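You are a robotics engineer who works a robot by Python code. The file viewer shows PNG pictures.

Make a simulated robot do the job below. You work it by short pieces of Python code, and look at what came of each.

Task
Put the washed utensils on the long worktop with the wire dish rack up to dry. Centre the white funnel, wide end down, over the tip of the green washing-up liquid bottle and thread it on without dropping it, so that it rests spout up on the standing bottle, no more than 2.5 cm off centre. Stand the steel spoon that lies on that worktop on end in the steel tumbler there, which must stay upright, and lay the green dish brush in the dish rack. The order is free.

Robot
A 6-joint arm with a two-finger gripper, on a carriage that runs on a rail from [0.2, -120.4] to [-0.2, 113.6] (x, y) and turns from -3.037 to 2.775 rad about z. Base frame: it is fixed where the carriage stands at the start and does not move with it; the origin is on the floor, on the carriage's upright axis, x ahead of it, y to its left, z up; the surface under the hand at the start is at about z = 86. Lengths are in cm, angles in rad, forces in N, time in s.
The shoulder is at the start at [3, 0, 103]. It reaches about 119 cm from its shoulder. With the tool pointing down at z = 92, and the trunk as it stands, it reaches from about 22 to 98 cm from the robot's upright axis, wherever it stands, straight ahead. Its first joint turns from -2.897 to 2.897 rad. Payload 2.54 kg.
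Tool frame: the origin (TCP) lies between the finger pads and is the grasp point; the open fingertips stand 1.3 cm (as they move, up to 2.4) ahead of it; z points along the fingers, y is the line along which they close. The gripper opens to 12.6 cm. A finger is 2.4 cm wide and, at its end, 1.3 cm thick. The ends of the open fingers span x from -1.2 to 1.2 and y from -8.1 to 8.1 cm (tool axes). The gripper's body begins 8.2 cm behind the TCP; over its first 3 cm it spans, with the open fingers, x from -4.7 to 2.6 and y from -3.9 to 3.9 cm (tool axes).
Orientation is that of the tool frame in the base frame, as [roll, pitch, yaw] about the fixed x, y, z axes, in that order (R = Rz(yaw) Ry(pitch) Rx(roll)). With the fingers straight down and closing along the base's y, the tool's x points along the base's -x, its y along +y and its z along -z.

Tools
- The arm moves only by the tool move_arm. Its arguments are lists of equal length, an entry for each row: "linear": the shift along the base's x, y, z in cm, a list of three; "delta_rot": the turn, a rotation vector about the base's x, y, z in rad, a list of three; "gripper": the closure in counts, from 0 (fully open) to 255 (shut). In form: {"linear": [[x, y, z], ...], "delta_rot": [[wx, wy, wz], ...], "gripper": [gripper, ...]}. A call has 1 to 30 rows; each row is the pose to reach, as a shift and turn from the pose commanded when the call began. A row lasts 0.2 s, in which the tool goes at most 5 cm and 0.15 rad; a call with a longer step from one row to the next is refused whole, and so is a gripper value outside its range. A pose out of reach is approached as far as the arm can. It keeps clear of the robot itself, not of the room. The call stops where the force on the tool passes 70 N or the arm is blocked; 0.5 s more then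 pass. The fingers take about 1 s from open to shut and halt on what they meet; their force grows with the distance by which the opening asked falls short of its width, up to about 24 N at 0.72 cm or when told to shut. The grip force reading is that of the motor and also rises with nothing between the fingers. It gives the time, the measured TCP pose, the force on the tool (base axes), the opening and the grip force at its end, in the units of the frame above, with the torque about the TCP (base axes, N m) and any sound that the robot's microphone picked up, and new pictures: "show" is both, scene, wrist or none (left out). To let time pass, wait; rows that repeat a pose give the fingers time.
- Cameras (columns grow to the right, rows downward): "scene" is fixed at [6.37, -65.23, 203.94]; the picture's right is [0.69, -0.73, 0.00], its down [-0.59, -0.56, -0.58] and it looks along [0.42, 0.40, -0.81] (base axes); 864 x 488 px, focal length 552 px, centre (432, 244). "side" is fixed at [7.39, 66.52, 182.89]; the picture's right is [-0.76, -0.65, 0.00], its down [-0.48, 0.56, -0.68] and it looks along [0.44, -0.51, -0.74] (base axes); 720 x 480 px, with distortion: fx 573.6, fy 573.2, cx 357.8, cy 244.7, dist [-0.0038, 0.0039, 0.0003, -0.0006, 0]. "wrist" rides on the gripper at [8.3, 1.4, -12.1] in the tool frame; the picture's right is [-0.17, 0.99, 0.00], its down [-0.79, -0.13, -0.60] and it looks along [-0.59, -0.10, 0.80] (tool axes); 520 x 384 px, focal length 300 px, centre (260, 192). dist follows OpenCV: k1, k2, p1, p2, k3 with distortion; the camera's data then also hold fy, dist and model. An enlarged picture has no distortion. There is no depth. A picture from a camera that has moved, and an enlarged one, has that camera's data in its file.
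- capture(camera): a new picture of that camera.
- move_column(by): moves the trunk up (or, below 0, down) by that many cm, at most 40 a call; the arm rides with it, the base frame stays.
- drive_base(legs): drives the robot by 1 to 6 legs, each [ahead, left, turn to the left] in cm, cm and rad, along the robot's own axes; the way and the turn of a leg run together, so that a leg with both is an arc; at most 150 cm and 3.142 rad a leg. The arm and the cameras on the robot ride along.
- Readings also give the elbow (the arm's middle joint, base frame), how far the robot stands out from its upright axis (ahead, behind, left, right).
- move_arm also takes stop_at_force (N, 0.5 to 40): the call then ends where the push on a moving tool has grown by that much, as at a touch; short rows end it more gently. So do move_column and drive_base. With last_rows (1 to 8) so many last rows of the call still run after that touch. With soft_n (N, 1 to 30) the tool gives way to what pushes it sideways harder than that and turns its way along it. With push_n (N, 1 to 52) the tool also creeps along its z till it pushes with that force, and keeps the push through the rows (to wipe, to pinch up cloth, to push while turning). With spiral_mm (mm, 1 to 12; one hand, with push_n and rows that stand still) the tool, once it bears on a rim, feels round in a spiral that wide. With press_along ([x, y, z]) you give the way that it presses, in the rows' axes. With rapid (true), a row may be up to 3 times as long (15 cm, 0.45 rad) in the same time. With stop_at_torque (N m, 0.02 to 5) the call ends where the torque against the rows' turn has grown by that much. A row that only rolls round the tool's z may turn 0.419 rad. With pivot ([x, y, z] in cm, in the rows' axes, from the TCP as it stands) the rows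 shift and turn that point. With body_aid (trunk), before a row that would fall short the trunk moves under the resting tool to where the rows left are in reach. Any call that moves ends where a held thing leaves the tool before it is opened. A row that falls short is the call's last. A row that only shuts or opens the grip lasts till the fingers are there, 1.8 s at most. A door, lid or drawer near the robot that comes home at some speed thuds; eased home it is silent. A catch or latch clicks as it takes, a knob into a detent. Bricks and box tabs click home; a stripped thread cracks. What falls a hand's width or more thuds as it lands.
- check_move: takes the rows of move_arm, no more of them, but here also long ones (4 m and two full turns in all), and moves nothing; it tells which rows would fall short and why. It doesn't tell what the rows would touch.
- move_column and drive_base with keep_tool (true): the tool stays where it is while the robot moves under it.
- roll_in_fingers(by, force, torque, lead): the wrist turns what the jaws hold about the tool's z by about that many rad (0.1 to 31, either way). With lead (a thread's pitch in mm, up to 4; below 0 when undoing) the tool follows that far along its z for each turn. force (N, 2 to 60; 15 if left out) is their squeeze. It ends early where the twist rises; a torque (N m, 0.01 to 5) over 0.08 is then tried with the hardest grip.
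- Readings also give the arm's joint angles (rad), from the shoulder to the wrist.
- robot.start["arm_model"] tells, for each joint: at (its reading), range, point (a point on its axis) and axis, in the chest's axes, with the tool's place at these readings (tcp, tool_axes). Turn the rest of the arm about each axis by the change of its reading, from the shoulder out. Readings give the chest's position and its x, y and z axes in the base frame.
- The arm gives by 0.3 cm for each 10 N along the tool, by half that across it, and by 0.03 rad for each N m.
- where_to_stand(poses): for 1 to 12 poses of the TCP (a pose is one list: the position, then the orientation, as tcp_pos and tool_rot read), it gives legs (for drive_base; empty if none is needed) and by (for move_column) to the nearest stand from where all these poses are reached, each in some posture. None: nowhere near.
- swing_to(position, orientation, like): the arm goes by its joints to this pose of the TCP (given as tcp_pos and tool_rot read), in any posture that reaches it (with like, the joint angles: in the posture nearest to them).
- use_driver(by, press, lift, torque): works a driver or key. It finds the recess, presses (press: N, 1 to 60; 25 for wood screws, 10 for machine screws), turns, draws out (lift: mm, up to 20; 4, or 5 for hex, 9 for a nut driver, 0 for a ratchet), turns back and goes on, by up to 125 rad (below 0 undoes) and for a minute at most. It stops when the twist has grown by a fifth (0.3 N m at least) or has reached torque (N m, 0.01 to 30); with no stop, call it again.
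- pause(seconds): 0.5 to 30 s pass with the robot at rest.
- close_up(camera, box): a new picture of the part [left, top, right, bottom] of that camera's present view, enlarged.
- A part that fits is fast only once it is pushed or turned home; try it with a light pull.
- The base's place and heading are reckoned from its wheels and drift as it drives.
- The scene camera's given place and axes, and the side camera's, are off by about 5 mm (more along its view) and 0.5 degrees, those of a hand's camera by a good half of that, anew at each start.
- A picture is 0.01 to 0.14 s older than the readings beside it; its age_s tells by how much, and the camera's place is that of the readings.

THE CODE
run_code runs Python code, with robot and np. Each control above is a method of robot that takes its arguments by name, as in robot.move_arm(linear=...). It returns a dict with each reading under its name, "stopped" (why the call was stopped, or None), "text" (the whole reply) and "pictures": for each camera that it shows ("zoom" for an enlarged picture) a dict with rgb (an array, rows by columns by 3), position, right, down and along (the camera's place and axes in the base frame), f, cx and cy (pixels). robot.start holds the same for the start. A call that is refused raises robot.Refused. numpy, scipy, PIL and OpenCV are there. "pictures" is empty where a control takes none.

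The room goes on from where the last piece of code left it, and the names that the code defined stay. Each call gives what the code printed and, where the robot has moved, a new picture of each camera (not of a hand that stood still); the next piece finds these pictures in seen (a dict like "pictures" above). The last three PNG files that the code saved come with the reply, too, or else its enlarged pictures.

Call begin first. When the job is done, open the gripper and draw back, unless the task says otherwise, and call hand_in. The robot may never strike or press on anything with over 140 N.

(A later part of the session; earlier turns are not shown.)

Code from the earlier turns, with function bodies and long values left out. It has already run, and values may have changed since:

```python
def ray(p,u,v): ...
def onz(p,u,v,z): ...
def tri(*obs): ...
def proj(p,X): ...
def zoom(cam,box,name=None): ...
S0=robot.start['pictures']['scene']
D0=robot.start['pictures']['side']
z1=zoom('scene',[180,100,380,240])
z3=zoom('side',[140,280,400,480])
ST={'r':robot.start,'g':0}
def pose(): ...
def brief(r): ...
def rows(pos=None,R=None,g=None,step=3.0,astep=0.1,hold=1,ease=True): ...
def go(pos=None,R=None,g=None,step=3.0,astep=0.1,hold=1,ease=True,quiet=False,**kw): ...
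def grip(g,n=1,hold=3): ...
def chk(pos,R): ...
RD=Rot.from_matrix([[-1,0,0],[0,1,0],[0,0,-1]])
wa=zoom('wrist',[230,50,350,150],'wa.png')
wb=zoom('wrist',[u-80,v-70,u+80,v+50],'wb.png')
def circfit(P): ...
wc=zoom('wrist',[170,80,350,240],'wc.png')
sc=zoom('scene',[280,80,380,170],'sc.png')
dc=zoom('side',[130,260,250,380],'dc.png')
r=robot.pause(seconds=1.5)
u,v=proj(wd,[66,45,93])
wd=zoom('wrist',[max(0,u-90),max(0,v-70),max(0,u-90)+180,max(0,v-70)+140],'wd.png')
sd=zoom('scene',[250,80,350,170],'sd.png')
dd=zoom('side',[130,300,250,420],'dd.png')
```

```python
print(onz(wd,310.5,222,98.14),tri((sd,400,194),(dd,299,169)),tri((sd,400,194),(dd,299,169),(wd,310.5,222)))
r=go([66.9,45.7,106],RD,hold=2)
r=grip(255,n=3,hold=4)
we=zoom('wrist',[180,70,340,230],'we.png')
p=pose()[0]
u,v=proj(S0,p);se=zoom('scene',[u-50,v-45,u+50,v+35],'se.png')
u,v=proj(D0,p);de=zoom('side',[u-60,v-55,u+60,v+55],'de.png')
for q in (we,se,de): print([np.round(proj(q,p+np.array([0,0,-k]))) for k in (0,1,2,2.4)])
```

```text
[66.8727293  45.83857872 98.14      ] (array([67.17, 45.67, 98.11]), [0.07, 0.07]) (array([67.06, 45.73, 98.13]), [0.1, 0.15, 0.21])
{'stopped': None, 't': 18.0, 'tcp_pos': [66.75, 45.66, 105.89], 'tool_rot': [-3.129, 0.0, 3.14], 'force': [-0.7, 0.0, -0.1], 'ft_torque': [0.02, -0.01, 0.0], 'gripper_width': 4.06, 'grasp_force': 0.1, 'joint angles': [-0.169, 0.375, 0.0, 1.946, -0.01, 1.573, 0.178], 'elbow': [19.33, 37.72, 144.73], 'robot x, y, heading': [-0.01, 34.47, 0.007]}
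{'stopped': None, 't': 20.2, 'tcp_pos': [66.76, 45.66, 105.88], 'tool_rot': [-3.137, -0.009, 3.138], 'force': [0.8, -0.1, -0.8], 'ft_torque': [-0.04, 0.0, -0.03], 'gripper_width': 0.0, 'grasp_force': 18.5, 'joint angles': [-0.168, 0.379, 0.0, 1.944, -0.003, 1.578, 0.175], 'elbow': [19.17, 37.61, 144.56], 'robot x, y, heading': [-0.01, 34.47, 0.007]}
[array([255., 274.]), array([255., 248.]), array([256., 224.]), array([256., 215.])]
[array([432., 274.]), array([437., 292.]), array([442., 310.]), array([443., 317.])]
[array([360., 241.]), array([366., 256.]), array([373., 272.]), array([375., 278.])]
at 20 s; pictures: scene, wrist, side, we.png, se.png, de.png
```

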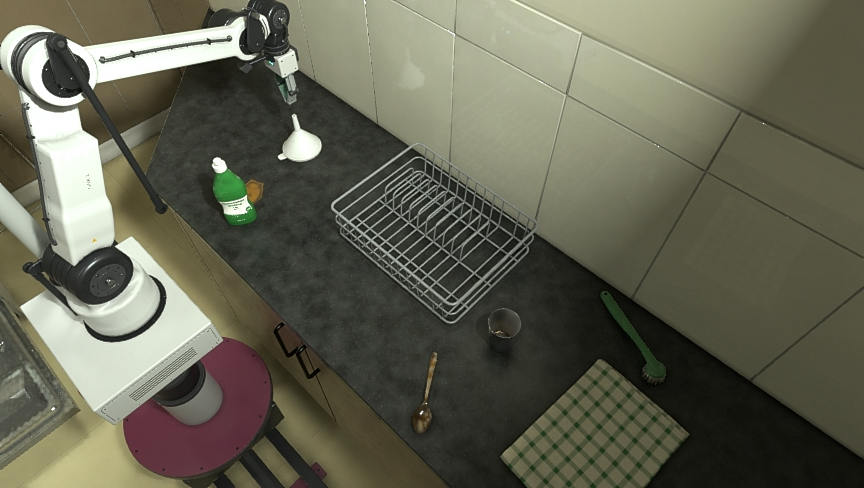

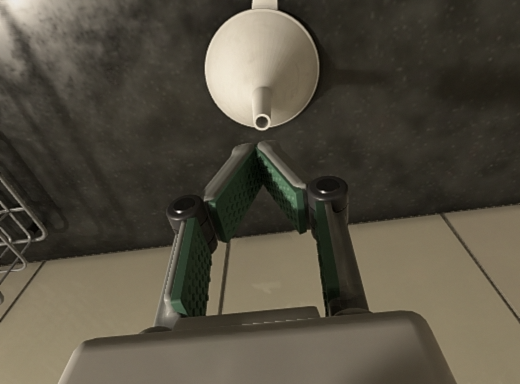

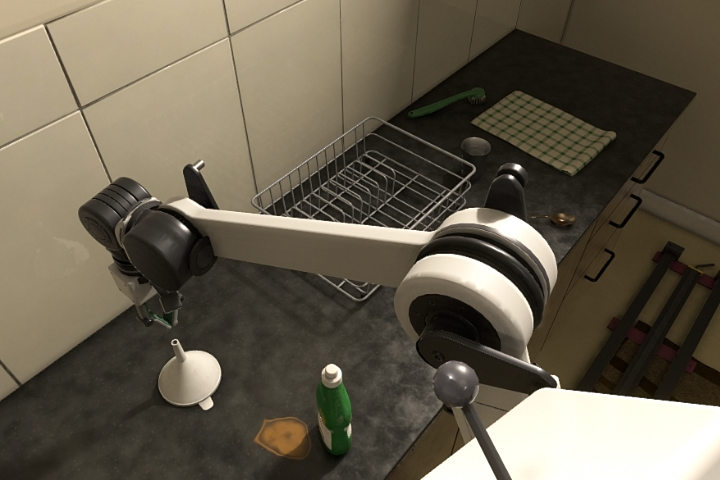

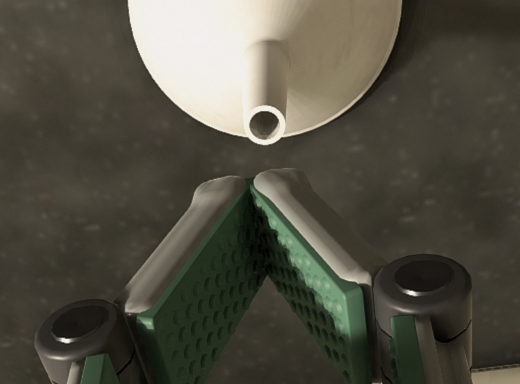

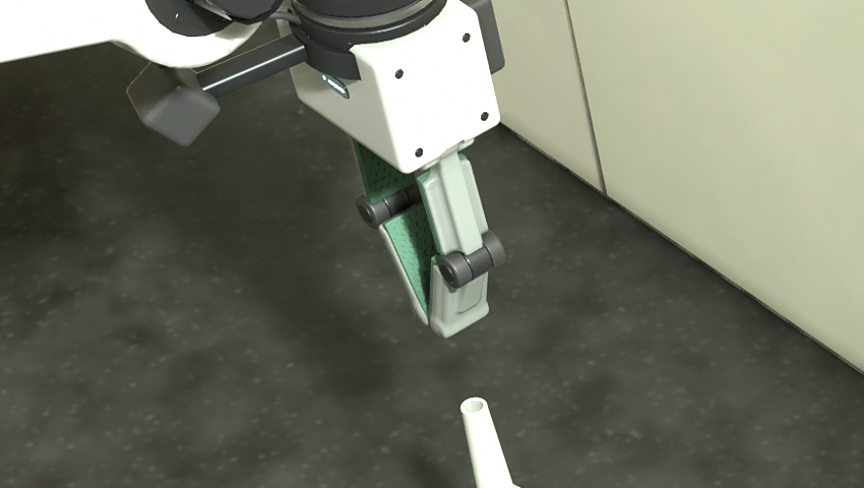

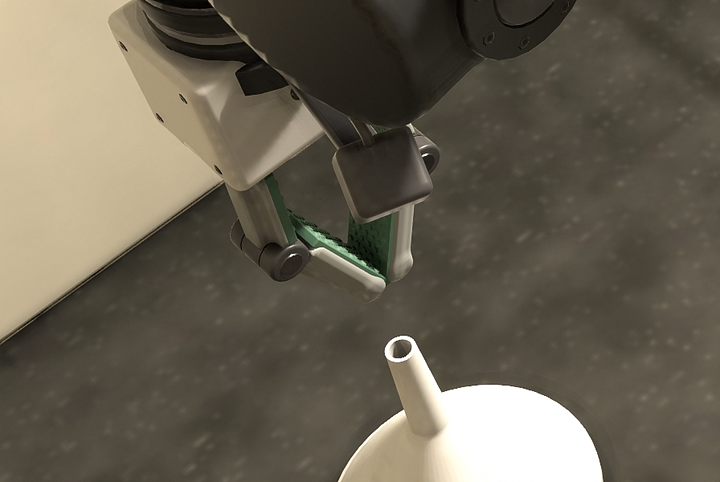

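```python
F=onz(we,264,125,98.14);print(F)
r=grip(165,n=1,hold=3)
r=go([F[0]+0.05,F[1],101.5],RD,hold=2,step=2)
r=go([F[0]+0.05,F[1],97.6],RD,hold=2,step=1.5,stop_at_force=4)
wf=zoom('wrist',[160,70,360,250],'wf.png')
p=pose()[0]
u,v=proj(S0,p);sf=zoom('scene',[u-50,v-35,u+50,v+45],'sf.png')
u,v=proj(D0,p);df=zoom('side',[u-60,v-45,u+60,v+65],'df.png')
```

```text
[66.8643924  45.83808979 98.14      ]
{'stopped': None, 't': 21.6, 'tcp_pos': [66.76, 45.66, 105.88], 'tool_rot': [-3.137, -0.009, 3.138], 'force': [-0.1, 0.4, 0.7], 'ft_torque': [0.02, 0.0, 0.01], 'gripper_width': 4.32, 'grasp_force': 0.0, 'joint angles': [-0.168, 0.379, 0.0, 1.944, -0.003, 1.578, 0.175], 'elbow': [19.17, 37.61, 144.56], 'robot x, y, heading': [-0.01, 34.47, 0.007]}
{'stopped': None, 't': 23.0, 'tcp_pos': [66.99, 45.71, 101.58], 'tool_rot': [-3.136, 0.006, 3.14], 'force': [0.7, -0.6, -0.2], 'ft_torque': [0.01, 0.02, -0.01], 'gripper_width': 4.32, 'grasp_force': 0.0, 'joint angles': [-0.168, 0.419, 0.0, 2.04, -0.007, 1.566, 0.176], 'elbow': [20.79, 37.71, 143.8], 'robot x, y, heading': [-0.01, 34.47, 0.007]}
{'stopped': None, 't': 25.2, 'tcp_pos': [66.81, 45.86, 97.44], 'tool_rot': [3.139, -0.001, -3.135], 'force': [0.6, -0.1, -1.1], 'ft_torque': [-0.02, 0.01, 0.0], 'gripper_width': 4.32, 'grasp_force': 0.1, 'joint angles': [-0.168, 0.461, 0.0, 2.131, 0.002, 1.571, 0.166], 'elbow': [22.4, 38.04, 143.16], 'robot x, y, heading': [-0.01, 34.47, 0.007]}
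at 25 s; pictures: scene, wrist, side, wf.png, sf.png, df.png
```

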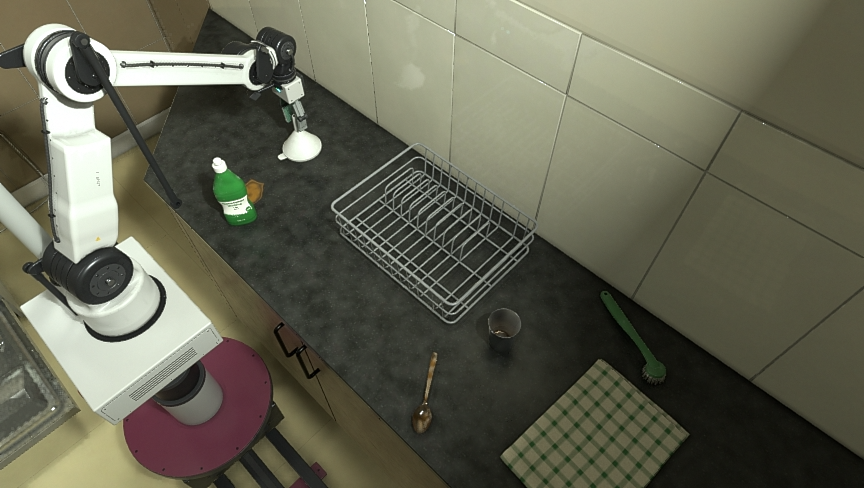

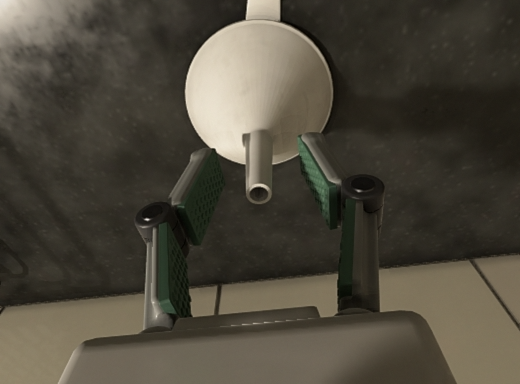

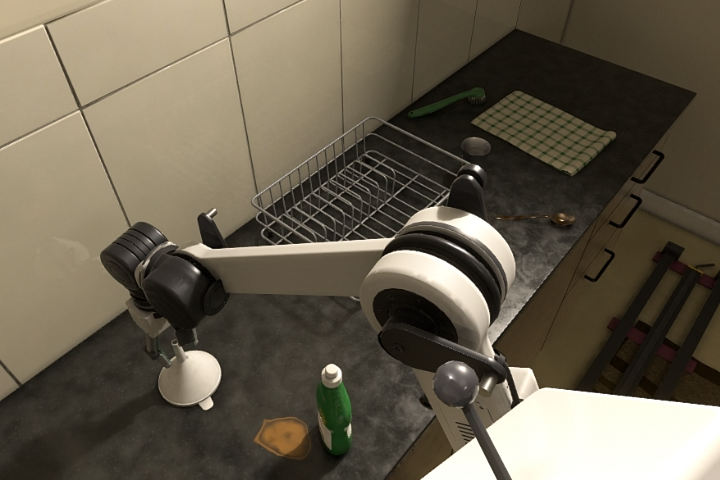

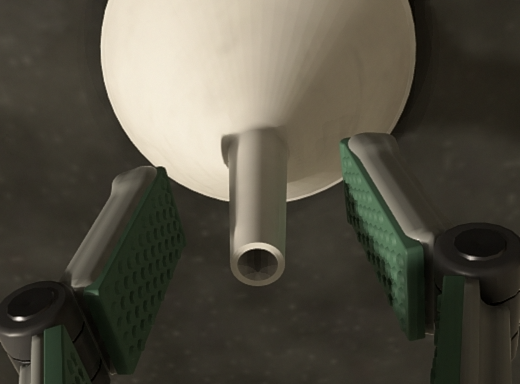

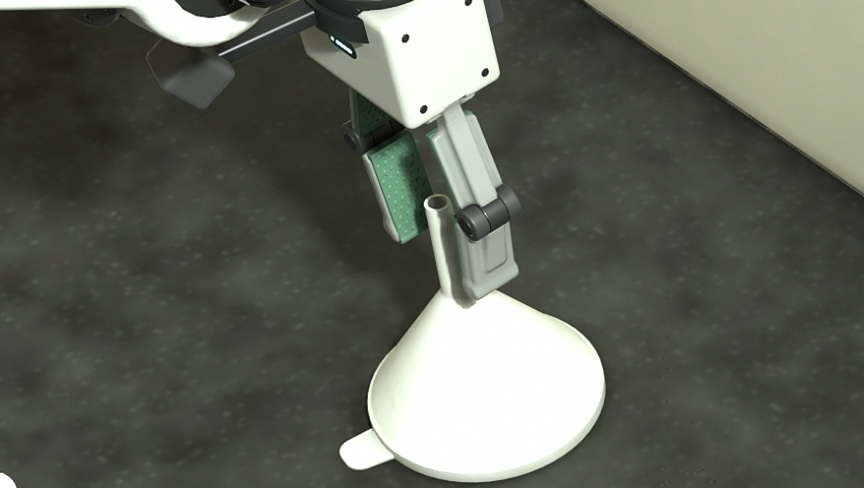

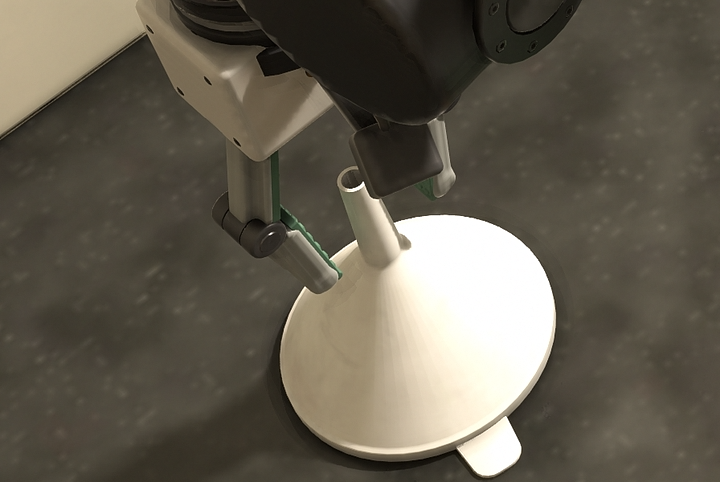

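```python
print(onz(wf,258,264,98.14))
r=grip(240,n=6,hold=4)
wg=zoom('wrist',[160,10,360,250],'wg.png')
p=pose()[0]
r=go(p+[0,0,4],RD,hold=3,step=1.5)
wh=zoom('wrist',[160,10,360,250],'wh.png')
p=pose()[0]
u,v=proj(S0,p);sf=zoom('scene',[u-50,v-25,u+50,v+55],'sf.png')
```

```text
[67.00733231 45.72923485 98.14      ]
{'stopped': None, 't': 28.6, 'tcp_pos': [66.81, 45.86, 97.44], 'tool_rot': [3.139, -0.001, -3.135], 'force': [-1.2, -0.3, 0.0], 'ft_torque': [0.04, -0.02, -0.04], 'gripper_width': 1.6, 'grasp_force': 23.4, 'joint angles': [-0.168, 0.461, 0.0, 2.131, 0.002, 1.571, 0.166], 'elbow': [22.4, 38.04, 143.16], 'robot x, y, heading': [-0.01, 34.47, 0.007]}
{'stopped': None, 't': 30.1, 'tcp_pos': [66.77, 45.83, 101.49], 'tool_rot': [3.14, 0.0, 3.14], 'force': [1.0, 0.8, 0.0], 'ft_torque': [-0.02, 0.0, 0.0], 'gripper_width': 1.6, 'grasp_force': 22.9, 'joint angles': [-0.168, 0.417, 0.0, 2.044, 0.002, 1.571, 0.175], 'elbow': [20.89, 37.92, 143.81], 'robot x, y, heading': [-0.01, 34.47, 0.007]}
at 30 s; pictures: scene, wrist, side, wg.png, wh.png, sf.png
```

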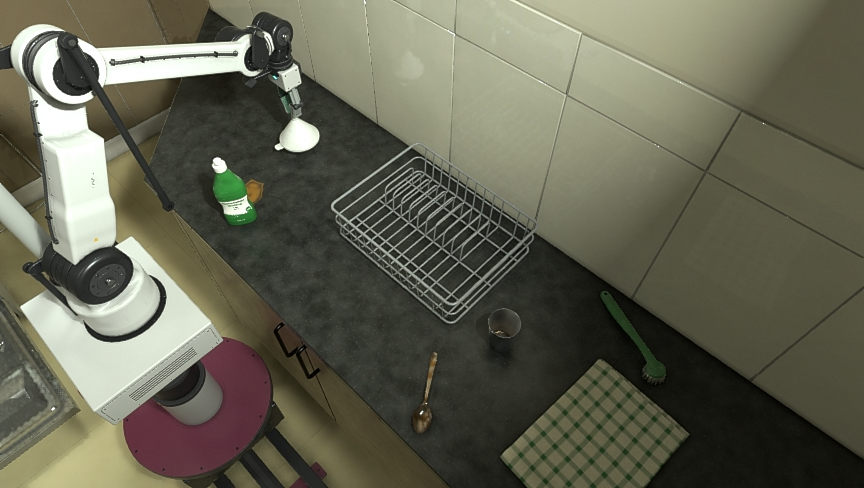

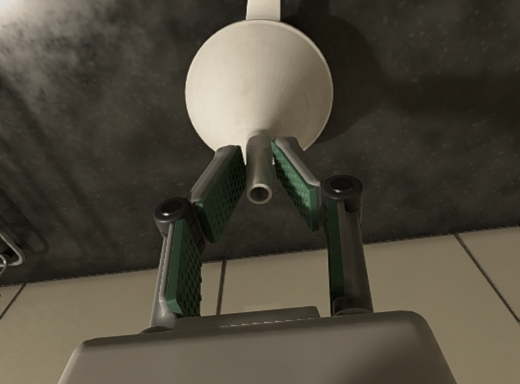

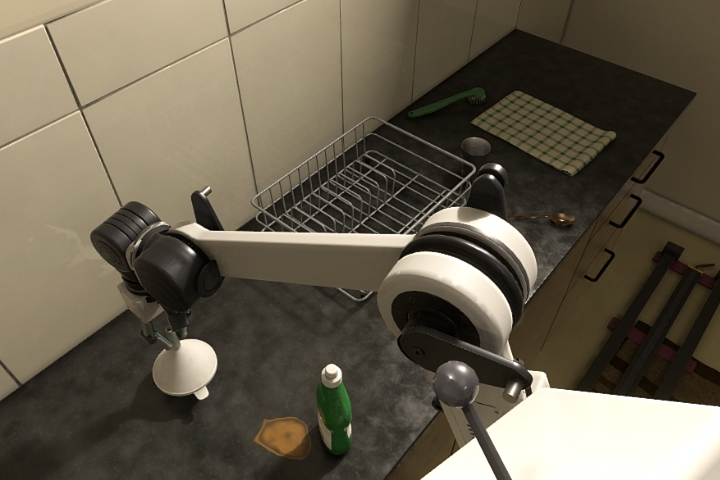

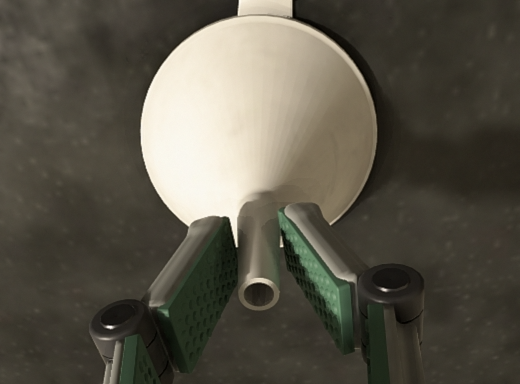

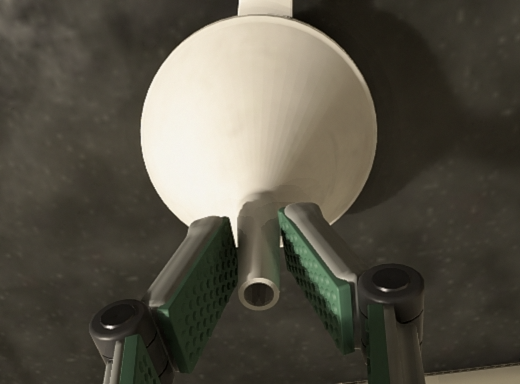

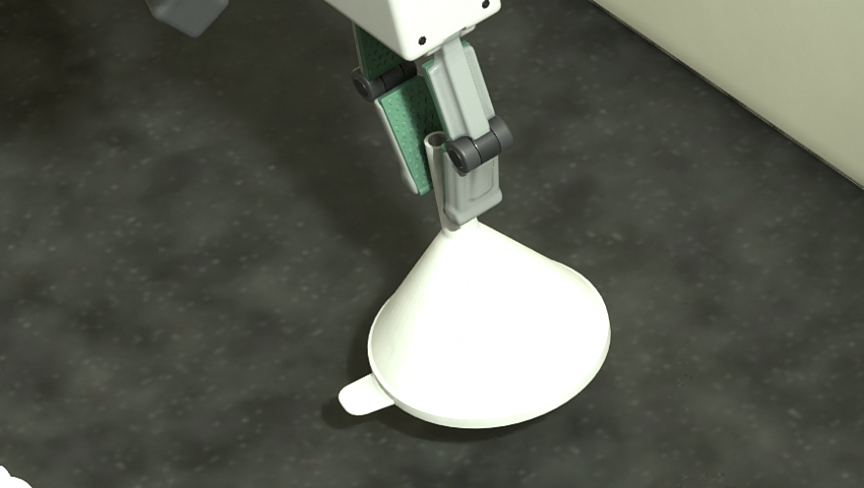

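```python
r=go([66.8,45.8,124],RD,step=3,hold=0)
r=go([38.6,44,124],RD,step=3,hold=4)
wi=robot.capture(camera='wrist')['pictures']['wrist']
u,v=proj(wi,[38.6,36.1,108.4]);print(u,v)
wi=zoom('wrist',[u-90,max(0,v-70),u+130,max(0,v-70)+165],'wi.png')
si=zoom('scene',[150,90,290,230],'si.png')
di=zoom('side',[230,280,400,460],'di.png')
print([proj(q,[38.82,36.01,108.42]) for q in (wi,si,di)])
```

```text
{'stopped': None, 't': 33.0, 'tcp_pos': [66.8, 45.78, 123.92], 'tool_rot': [3.14, 0.0, 3.14], 'force': [0.4, -0.3, -0.7], 'ft_torque': [0.01, -0.01, -0.03], 'gripper_width': 1.6, 'grasp_force': 23.2, 'joint angles': [-0.166, 0.311, 0.0, 1.525, 0.002, 1.571, 0.175], 'elbow': [16.02, 36.86, 145.32], 'robot x, y, heading': [-0.01, 34.47, 0.007]}
{'stopped': None, 't': 36.9, 'tcp_pos': [38.6, 44.12, 124.06], 'tool_rot': [3.14, 0.0, 3.14], 'force': [-0.4, 0.0, -0.8], 'ft_torque': [-0.03, -0.01, 0.0], 'gripper_width': 1.6, 'grasp_force': 23.1, 'joint angles': [-0.253, -0.325, 0.0, 1.515, 0.002, 1.571, 0.262], 'elbow': [-10.99, 31.31, 145.46], 'robot x, y, heading': [-0.01, 34.47, 0.007]}
175.74435260793132 98.88158624691812
[array([213.07765907, 168.70320035]), array([421.28164024, 242.86954577]), array([403.18304915, 236.86134125])]
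at 37 s; pictures: scene, wrist, side, wi.png, si.png, di.png
```

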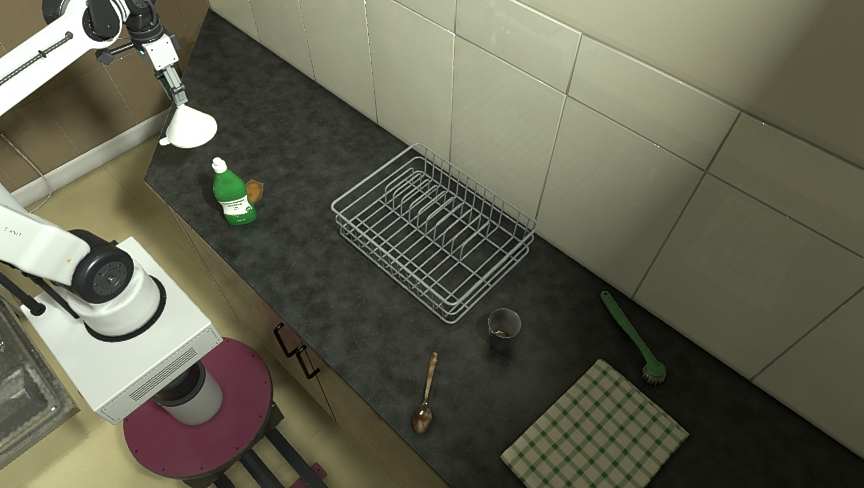

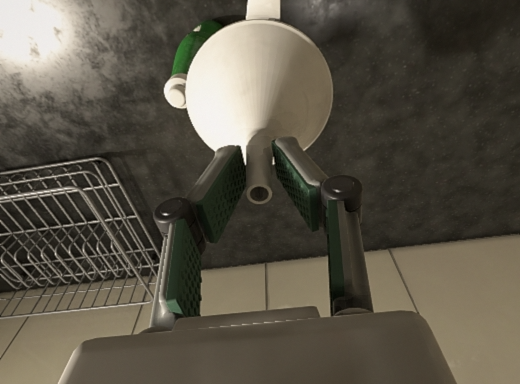

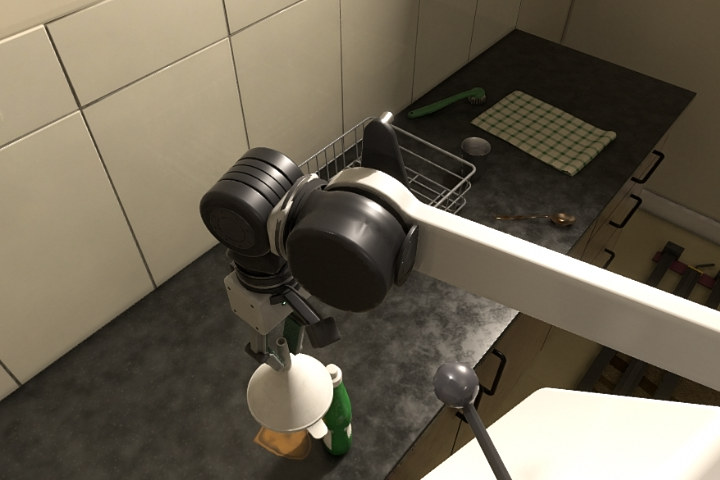

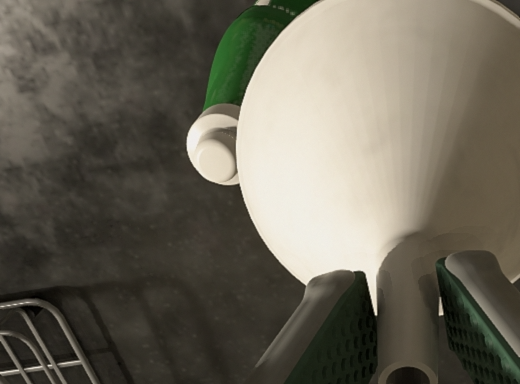

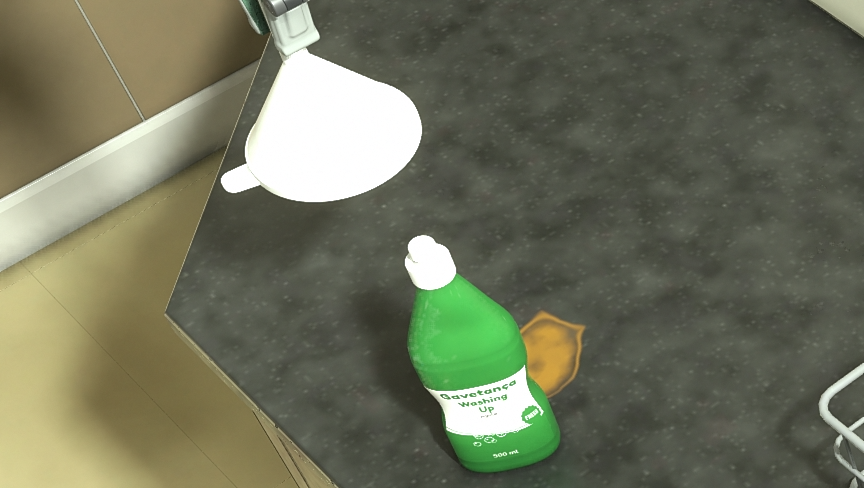

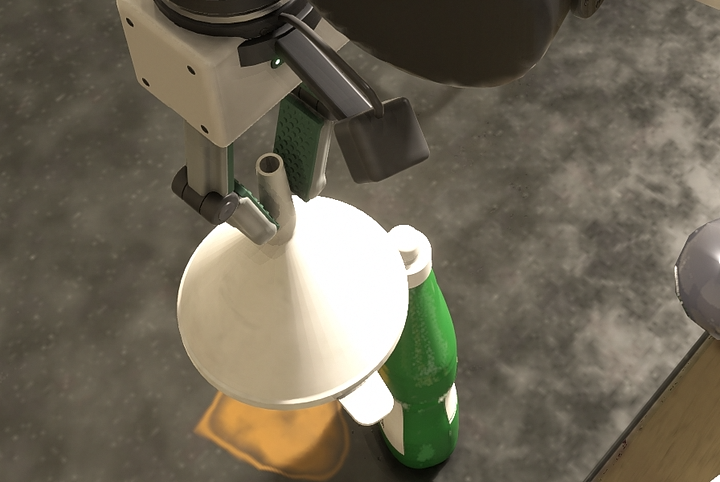

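```python
B=onz(wi,215,160,108.42);print('bottle by wrist',B)
p=pose()[0]
tipF=onz(di,269,163,p[2]+0.68);print('spout by side',tipF,tipF-p)
print('rim by side',circfit([onz(di,u,v,p[2]-11.0) for u,v in [(178,310),(408,295),(305,197),(205,242),(215,384),(385,227)]]))
print('rim by wrist',circfit([onz(wh,u,v,101.49-11.0) for u,v in [(141,133),(377,130),(260,16),(175,51),(345,51),(180,218),(340,215)]]),'tcp 66.77 45.83')
tgt=np.array([38.55,36.15])
r=go([*tgt,124],RD,step=2,hold=2)
r=go([*tgt,117],RD,step=1.5,hold=3,stop_at_force=3)
si=zoom('scene',[160,100,290,230],'si.png')
di=zoom('side',[250,300,410,465],'di.png')
```

```text
bottle by wrist [ 38.48993253  36.20670658 108.42      ]
spout by side [ 38.9864039   43.84568373 124.74      ] [ 0.3864039  -0.27431627  0.68      ]
rim by side (array([38.72, 43.93]), np.float64(5.77), array([ 0.02, -0.09, -0.04, -0.04,  0.02,  0.12]))
rim by wrist (array([66.86, 45.88]), np.float64(5.73), array([ 0.02,  0.02, -0.03, -0.03,  0.04,  0.01, -0.04])) tcp 66.77 45.83
{'stopped': None, 't': 38.6, 'tcp_pos': [38.72, 36.21, 124.07], 'tool_rot': [3.14, 0.0, 3.14], 'force': [0.1, 1.0, -0.4], 'ft_torque': [0.0, 0.0, 0.02], 'gripper_width': 1.6, 'grasp_force': 23.0, 'joint angles': [-0.037, -0.349, 0.0, 1.506, 0.002, 1.571, 0.045], 'elbow': [-12.26, 34.0, 145.03], 'robot x, y, heading': [-0.01, 34.47, 0.007]}
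{'stopped': None, 't': 42.4, 'tcp_pos': [38.52, 36.11, 117.11], 'tool_rot': [-3.137, 0.006, -3.136], 'force': [0.0, -0.3, -0.5], 'ft_torque': [0.02, 0.0, -0.02], 'gripper_width': 1.6, 'grasp_force': 23.0, 'joint angles': [-0.037, -0.356, 0.0, 1.674, -0.003, 1.567, 0.038], 'elbow': [-12.62, 34.25, 144.95], 'robot x, y, heading': [-0.01, 34.47, 0.007]}
at 42 s; pictures: scene, wrist, side, si.png, di.png
```

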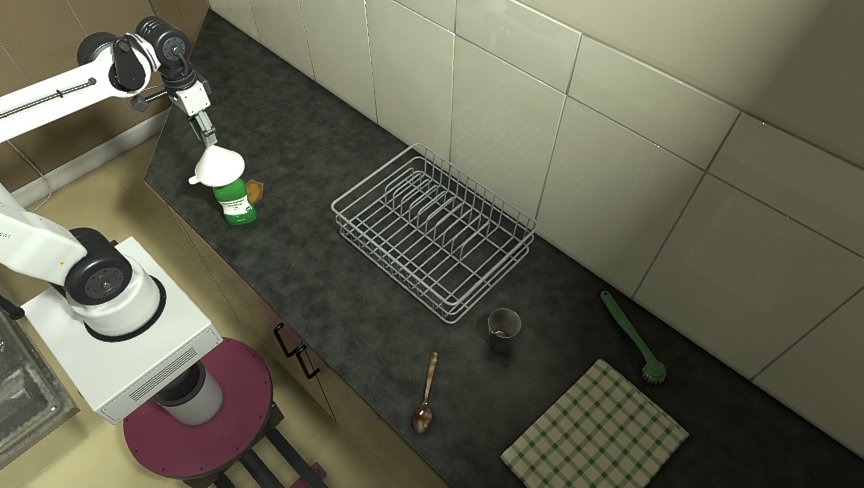

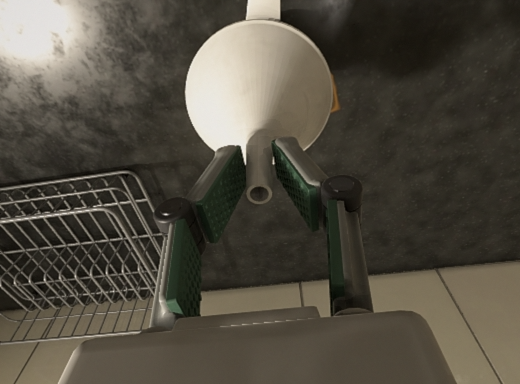

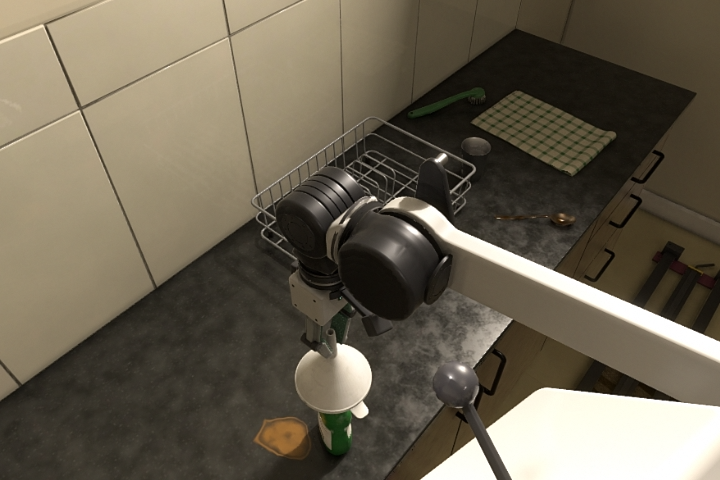

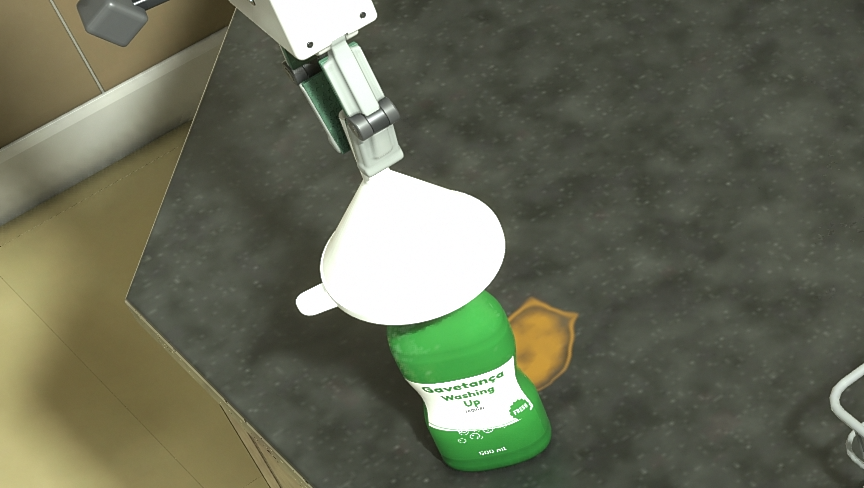

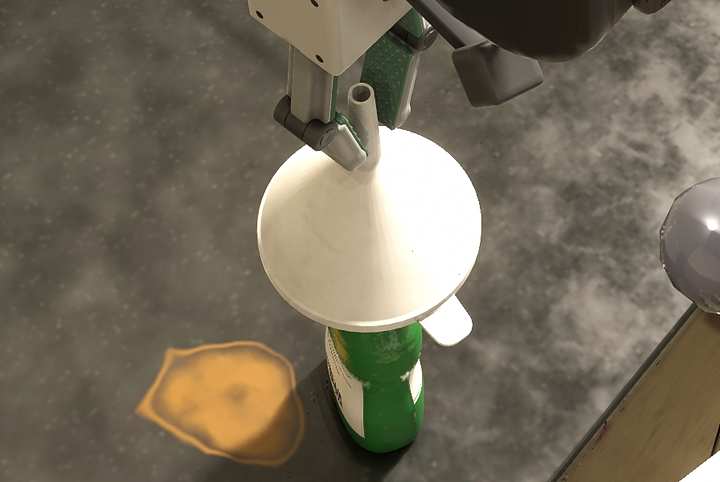

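```python
p=pose()[0]
print('spout by side',onz(di,362,93,p[2]+0.68))
print('rim by side',circfit([onz(di,u,v,p[2]-11.0) for u,v in [(258,230),(481,222),(385,127),(290,156),(290,298),(450,158)]]))
r=go([38.5,36.15,114.5],RD,step=0.5,hold=2,ease=False,stop_at_force=2.5)
if not r['stopped']:
    r=go([38.5,36.15,111.3],RD,step=0.12,hold=0,ease=False,stop_at_force=2.0)
print(r['text'])
r=robot.pause(seconds=0.6);ST['r']=r;print(r['text'])
si=zoom('scene',[160,100,290,230],'si.png')
di=zoom('side',[250,300,410,465],'di.png')
```

```text
spout by side [ 38.70987073  35.75257603 117.79      ]
rim by side (array([38.75, 35.8 ]), np.float64(5.72), array([-0.04,  0.06,  0.01,  0.06, -0.  , -0.08]))
{'stopped': None, 't': 44.3, 'tcp_pos': [38.44, 36.13, 114.43], 'tool_rot': [3.138, -0.003, 3.138], 'force': [-0.6, 0.9, -0.5], 'ft_torque': [0.0, -0.02, 0.03], 'gripper_width': 1.6, 'grasp_force': 22.9, 'joint angles': [-0.033, -0.342, 0.0, 1.744, 0.003, 1.573, 0.044], 'elbow': [-12.26, 34.12, 145.06], 'robot x, y, heading': [-0.01, 34.47, 0.007]}
{'stopped': "stopped in row 13: the force on the tool changed by as much as was asked; the commanded pose now lies on the row's line, as far along as the tool got", 't': 47.4, 'tcp_pos': [38.55, 36.06, 113.15], 'tool_rot': [3.138, -0.002, 3.138], 'force': [1.0, -0.7, 0.9], 'ft_torque': [-0.01, -0.03, -0.02], 'gripper_width': 1.6, 'grasp_force': 23.3, 'joint angles': [-0.035, -0.337, 0.0, 1.777, 0.003, 1.571, 0.044], 'elbow': [-11.79, 33.93, 144.91], 'robot x, y, heading': [-0.01, 34.47, 0.007]}
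  >> stopped in row 13: the force on the tool changed by as much as was asked; the commanded pose now lies on the row's line, as far along as the tool got
t: 47.4
tcp_pos: [38.55, 36.06, 113.15]
tool_rot: [3.138, -0.002, 3.138]
force: [1.0, -0.7, 0.9]
ft_torque: [-0.01, -0.03, -0.02]
gripper_width: 1.6
grasp_force: 23.3
joint angles: [-0.035, -0.337, 0.0, 1.777, 0.003, 1.571, 0.044]
elbow: [-11.79, 33.93, 144.91]
joints allow a turn about the tool's z of: [2.967, -2.967]
trunk travel left (down, up): [-25.0, 24.0]
robot x, y, heading: [-0.01, 34.47, 0.007]
stands out: [43.4, 23.8, 102.1, 178.0]
chest position: [-0.15, 34.63, 102.93]
chest axes: [[1.0, 0.006, 0.0], [-0.006, 1.0, 0.0], [0.0, 0.0, 1.0]]
stopped in row 13: the force on the tool changed by as much as was asked; the commanded pose now lies on the row's line, as far along as the tool got
t: 48.0
tcp_pos: [38.55, 36.06, 113.15]
tool_rot: [3.138, -0.002, 3.138]
force: [1.2, 0.3, -0.5]
mean force: [0.94, -0.32, 0.09]
ft_torque: [0.02, -0.01, 0.0]
gripper_width: 1.6
grasp_force: 23.4
joint angles: [-0.035, -0.337, 0.0, 1.777, 0.003, 1.571, 0.044]
elbow: [-11.79, 33.93, 144.91]
trunk travel left (down, up): [-25.0, 24.0]
robot x, y, heading: [-0.01, 34.47, 0.007]
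stands out: [43.4, 23.8, 102.1, 178.0]
chest position: [-0.15, 34.63, 102.94]
chest axes: [[1.0, 0.006, 0.0], [-0.006, 1.0, 0.0], [0.0, 0.0, 1.0]]
at 48 s; pictures: scene, wrist, side, si.png, di.png
```

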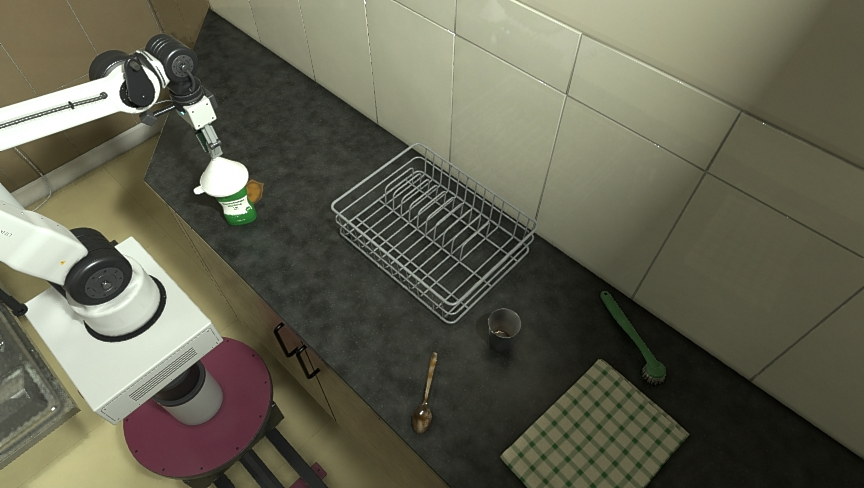

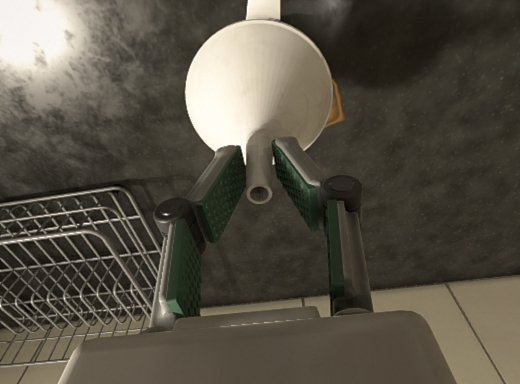

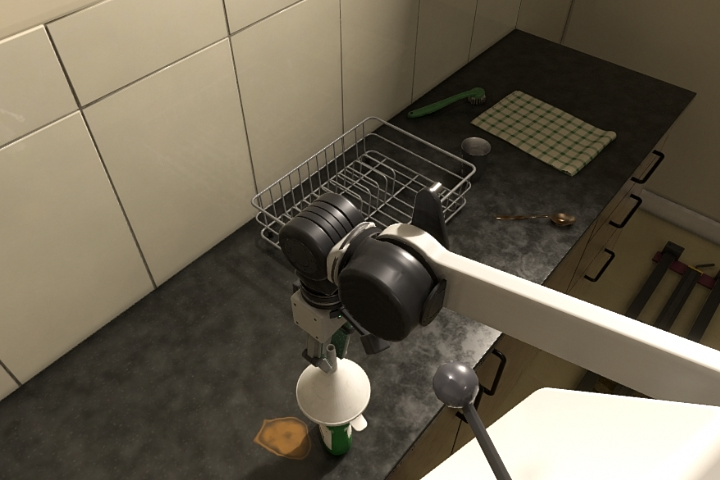

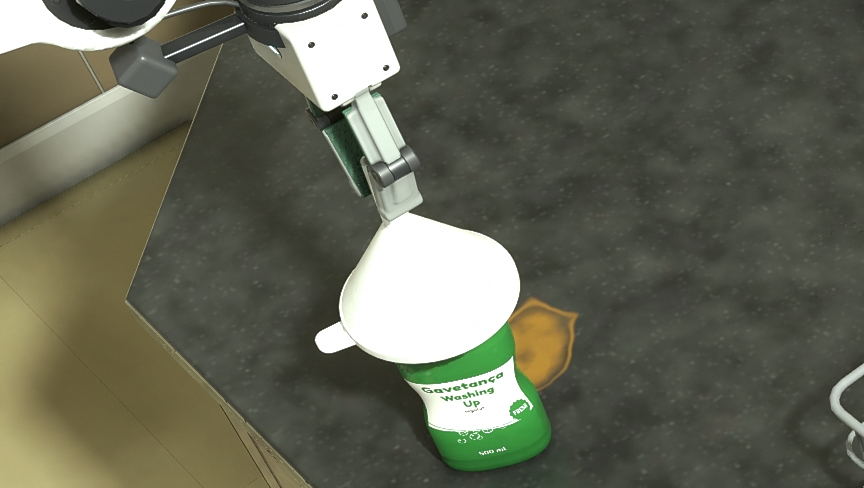

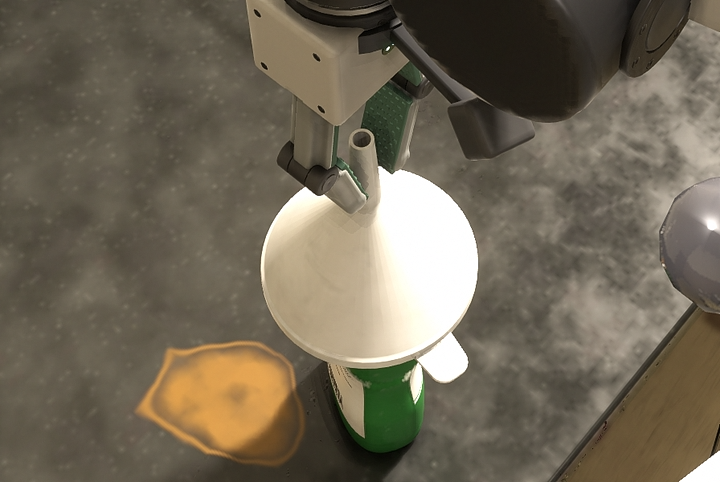

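```python
def mv(d,n=1,hold=0,**kw):
    d=np.array(d,float);s=list(np.arange(1,n+1)/n)+[1.0]*hold
    r=robot.move_arm(linear=[(d*x).tolist() for x in s],delta_rot=[[0,0,0]]*len(s),gripper=[ST['g']]*len(s),**kw)
    ST['r']=r;print(r['stopped'],r['tcp_pos'],r['force'],r.get('mean force'),r['gripper_width']);return r
def mf(t=0.8):
    r=robot.pause(seconds=t);ST['r']=r;print('mean',r.get('mean force'),r['ft_torque'],r['tcp_pos']);return r
mv([0.2,0,0],n=2,hold=2);mf()
mv([0,0,-1.0],n=12,stop_at_force=2.0);mf()
di=zoom('side',[250,300,410,465],'di.png')
```

```text
None [38.68, 36.1, 113.25] [0.2, 1.0, 0.4] [-0.33, 0.58, 0.87] 1.6
mean [-0.22, 0.93, 0.42] [0.02, 0.0, 0.02] [38.68, 36.11, 113.25]
stopped in row 3: the force on the tool changed by as much as was asked; the commanded pose now lies on the row's line, as far along as the tool got [38.78, 35.97, 113.07] [-0.8, 0.6, -0.3] None 1.6
mean [-0.44, 0.79, 0.0] [0.08, 0.06, 0.03] [38.78, 35.98, 113.07]
at 51 s; pictures: scene, wrist, side, di.png
```

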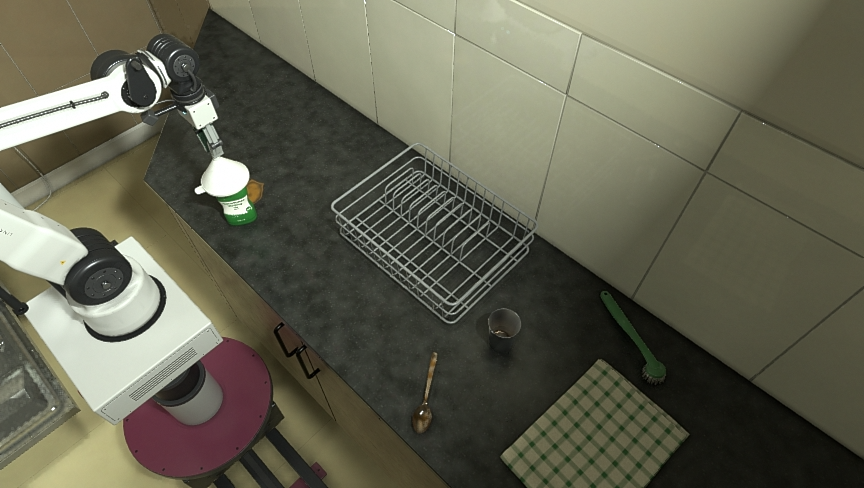

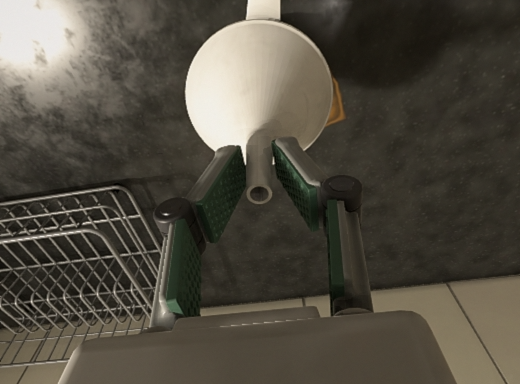

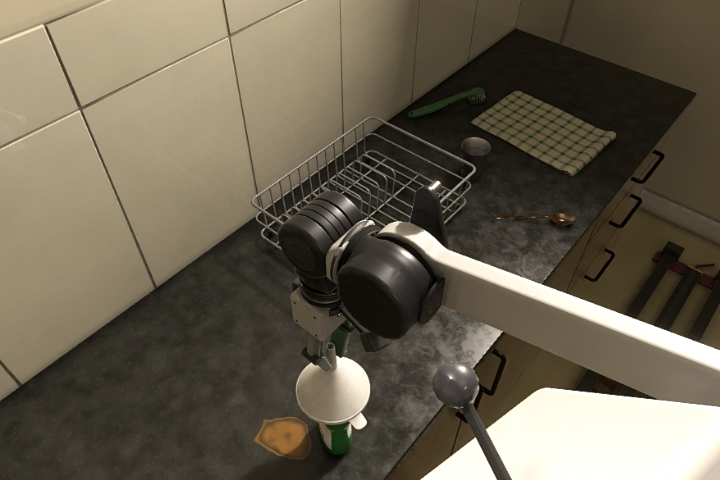

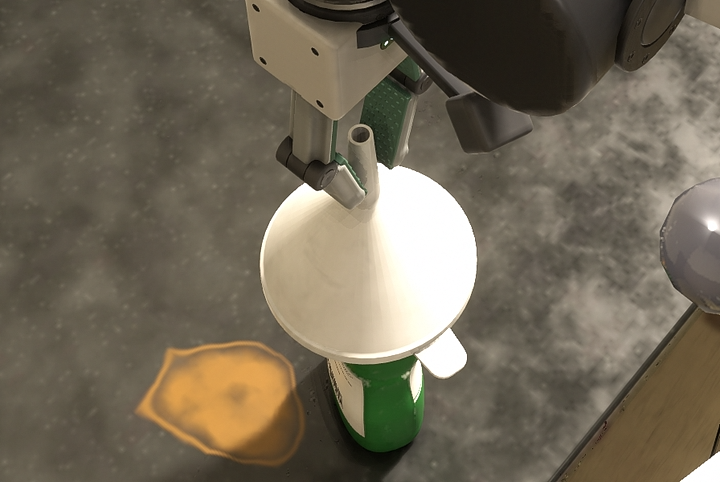

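```python
mv([-0.1,0.25,0],n=2,hold=2);mf()
mv([0,0,-0.8],n=10,stop_at_force=2.5);mf()
di=zoom('side',[250,300,410,465],'di.png')
```

```text
None [38.59, 36.23, 113.16] [0.9, -0.2, 0.2] [0.13, -0.38, 0.03] 1.6
mean [-0.48, -0.6, -0.01] [-0.02, 0.01, 0.0] [38.59, 36.23, 113.16]
stopped in row 4: the force on the tool changed by as much as was asked; the commanded pose now lies on the row's line, as far along as the tool got [38.55, 36.25, 113.14] [0.1, -1.4, -0.4] None 1.6
mean [0.3, -0.58, 0.26] [-0.03, -0.02, -0.01] [38.55, 36.25, 113.14]
at 55 s; pictures: scene, wrist, side, di.png
```

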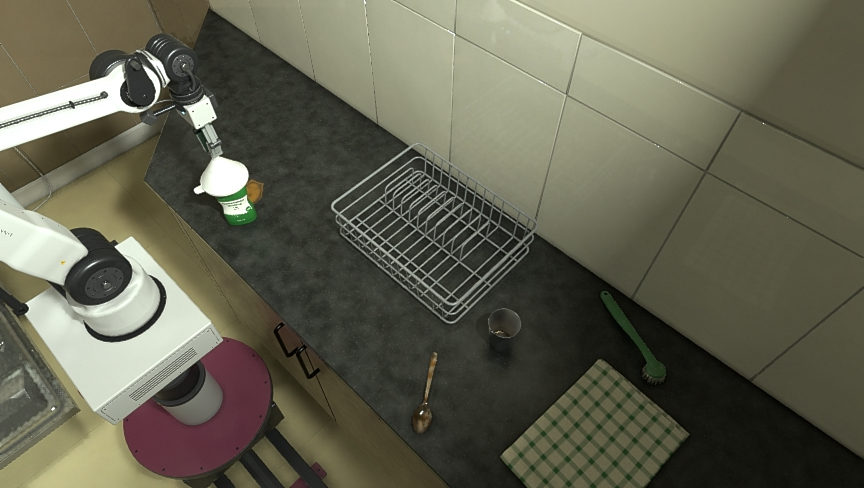

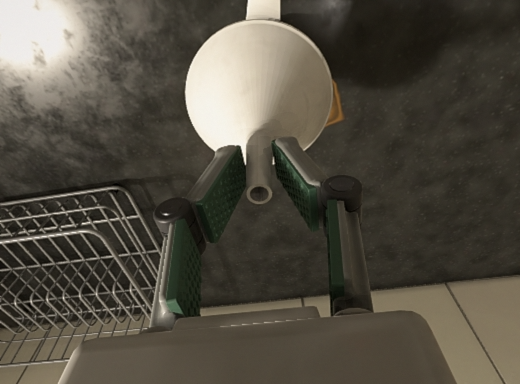

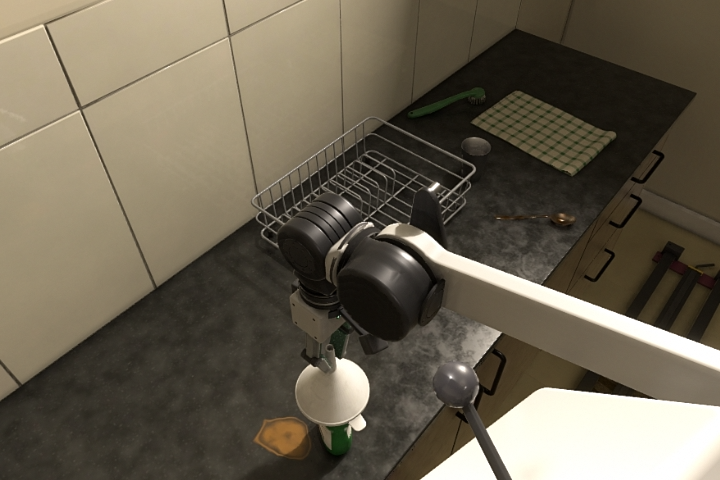

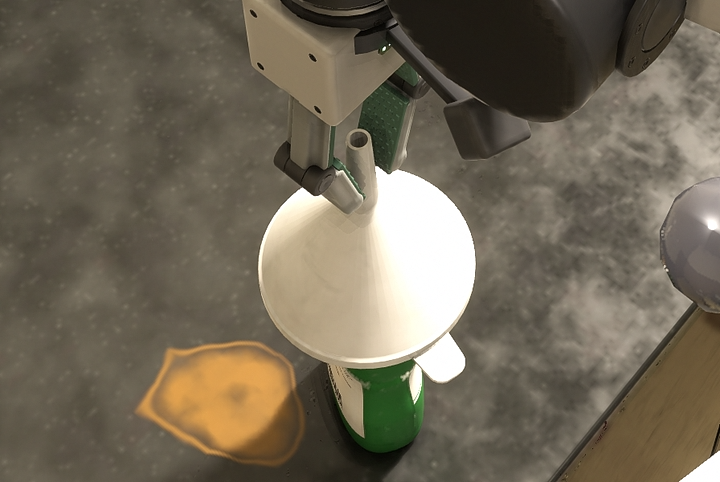

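```python
mv([0.05,-0.1,0],n=1,hold=2)
r=grip(205,n=7,hold=2)
r=grip(150,n=4,hold=3)
wj=zoom('wrist',[160,10,360,250],'wj.png')
p=pose()[0]
r=go([p[0],p[1],126],RD,step=2.5,hold=3)
si=zoom('scene',[160,100,290,230],'si.png')
di=zoom('side',[250,300,410,465],'di.png')
```

```text
None [38.6, 36.18, 113.14] [0.4, 0.7, 0.4] [-0.51, 0.42, 0.0] 1.6
{'stopped': None, 't': 58.0, 'tcp_pos': [38.6, 36.18, 113.14], 'tool_rot': [3.138, -0.005, 3.138], 'force': [0.5, -0.1, 1.0], 'ft_torque': [0.0, 0.0, -0.01], 'gripper_width': 2.36, 'grasp_force': 0.1, 'joint angles': [-0.035, -0.33, 0.0, 1.778, 0.003, 1.574, 0.045], 'elbow': [-11.72, 33.92, 145.59], 'robot x, y, heading': [-0.01, 34.47, 0.007]}
{'stopped': None, 't': 60.4, 'tcp_pos': [38.6, 36.18, 113.14], 'tool_rot': [3.138, -0.005, 3.138], 'force': [0.2, 0.6, -0.1], 'ft_torque': [0.0, 0.0, 0.01], 'gripper_width': 5.05, 'grasp_force': 0.1, 'joint angles': [-0.035, -0.33, 0.0, 1.778, 0.003, 1.574, 0.045], 'elbow': [-11.72, 33.92, 145.59], 'robot x, y, heading': [-0.01, 34.47, 0.007]}
{'stopped': None, 't': 62.7, 'tcp_pos': [38.51, 36.23, 126.05], 'tool_rot': [-3.14, 0.004, -3.137], 'force': [0.5, -0.5, -1.0], 'ft_torque': [-0.01, -0.04, 0.01], 'gripper_width': 5.05, 'grasp_force': 0.1, 'joint angles': [-0.04, -0.351, 0.0, 1.461, -0.003, 1.569, 0.042], 'elbow': [-12.44, 33.89, 144.92], 'robot x, y, heading': [-0.01, 34.47, 0.007]}
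at 63 s; pictures: scene, wrist, side, wj.png, si.png, di.png
```

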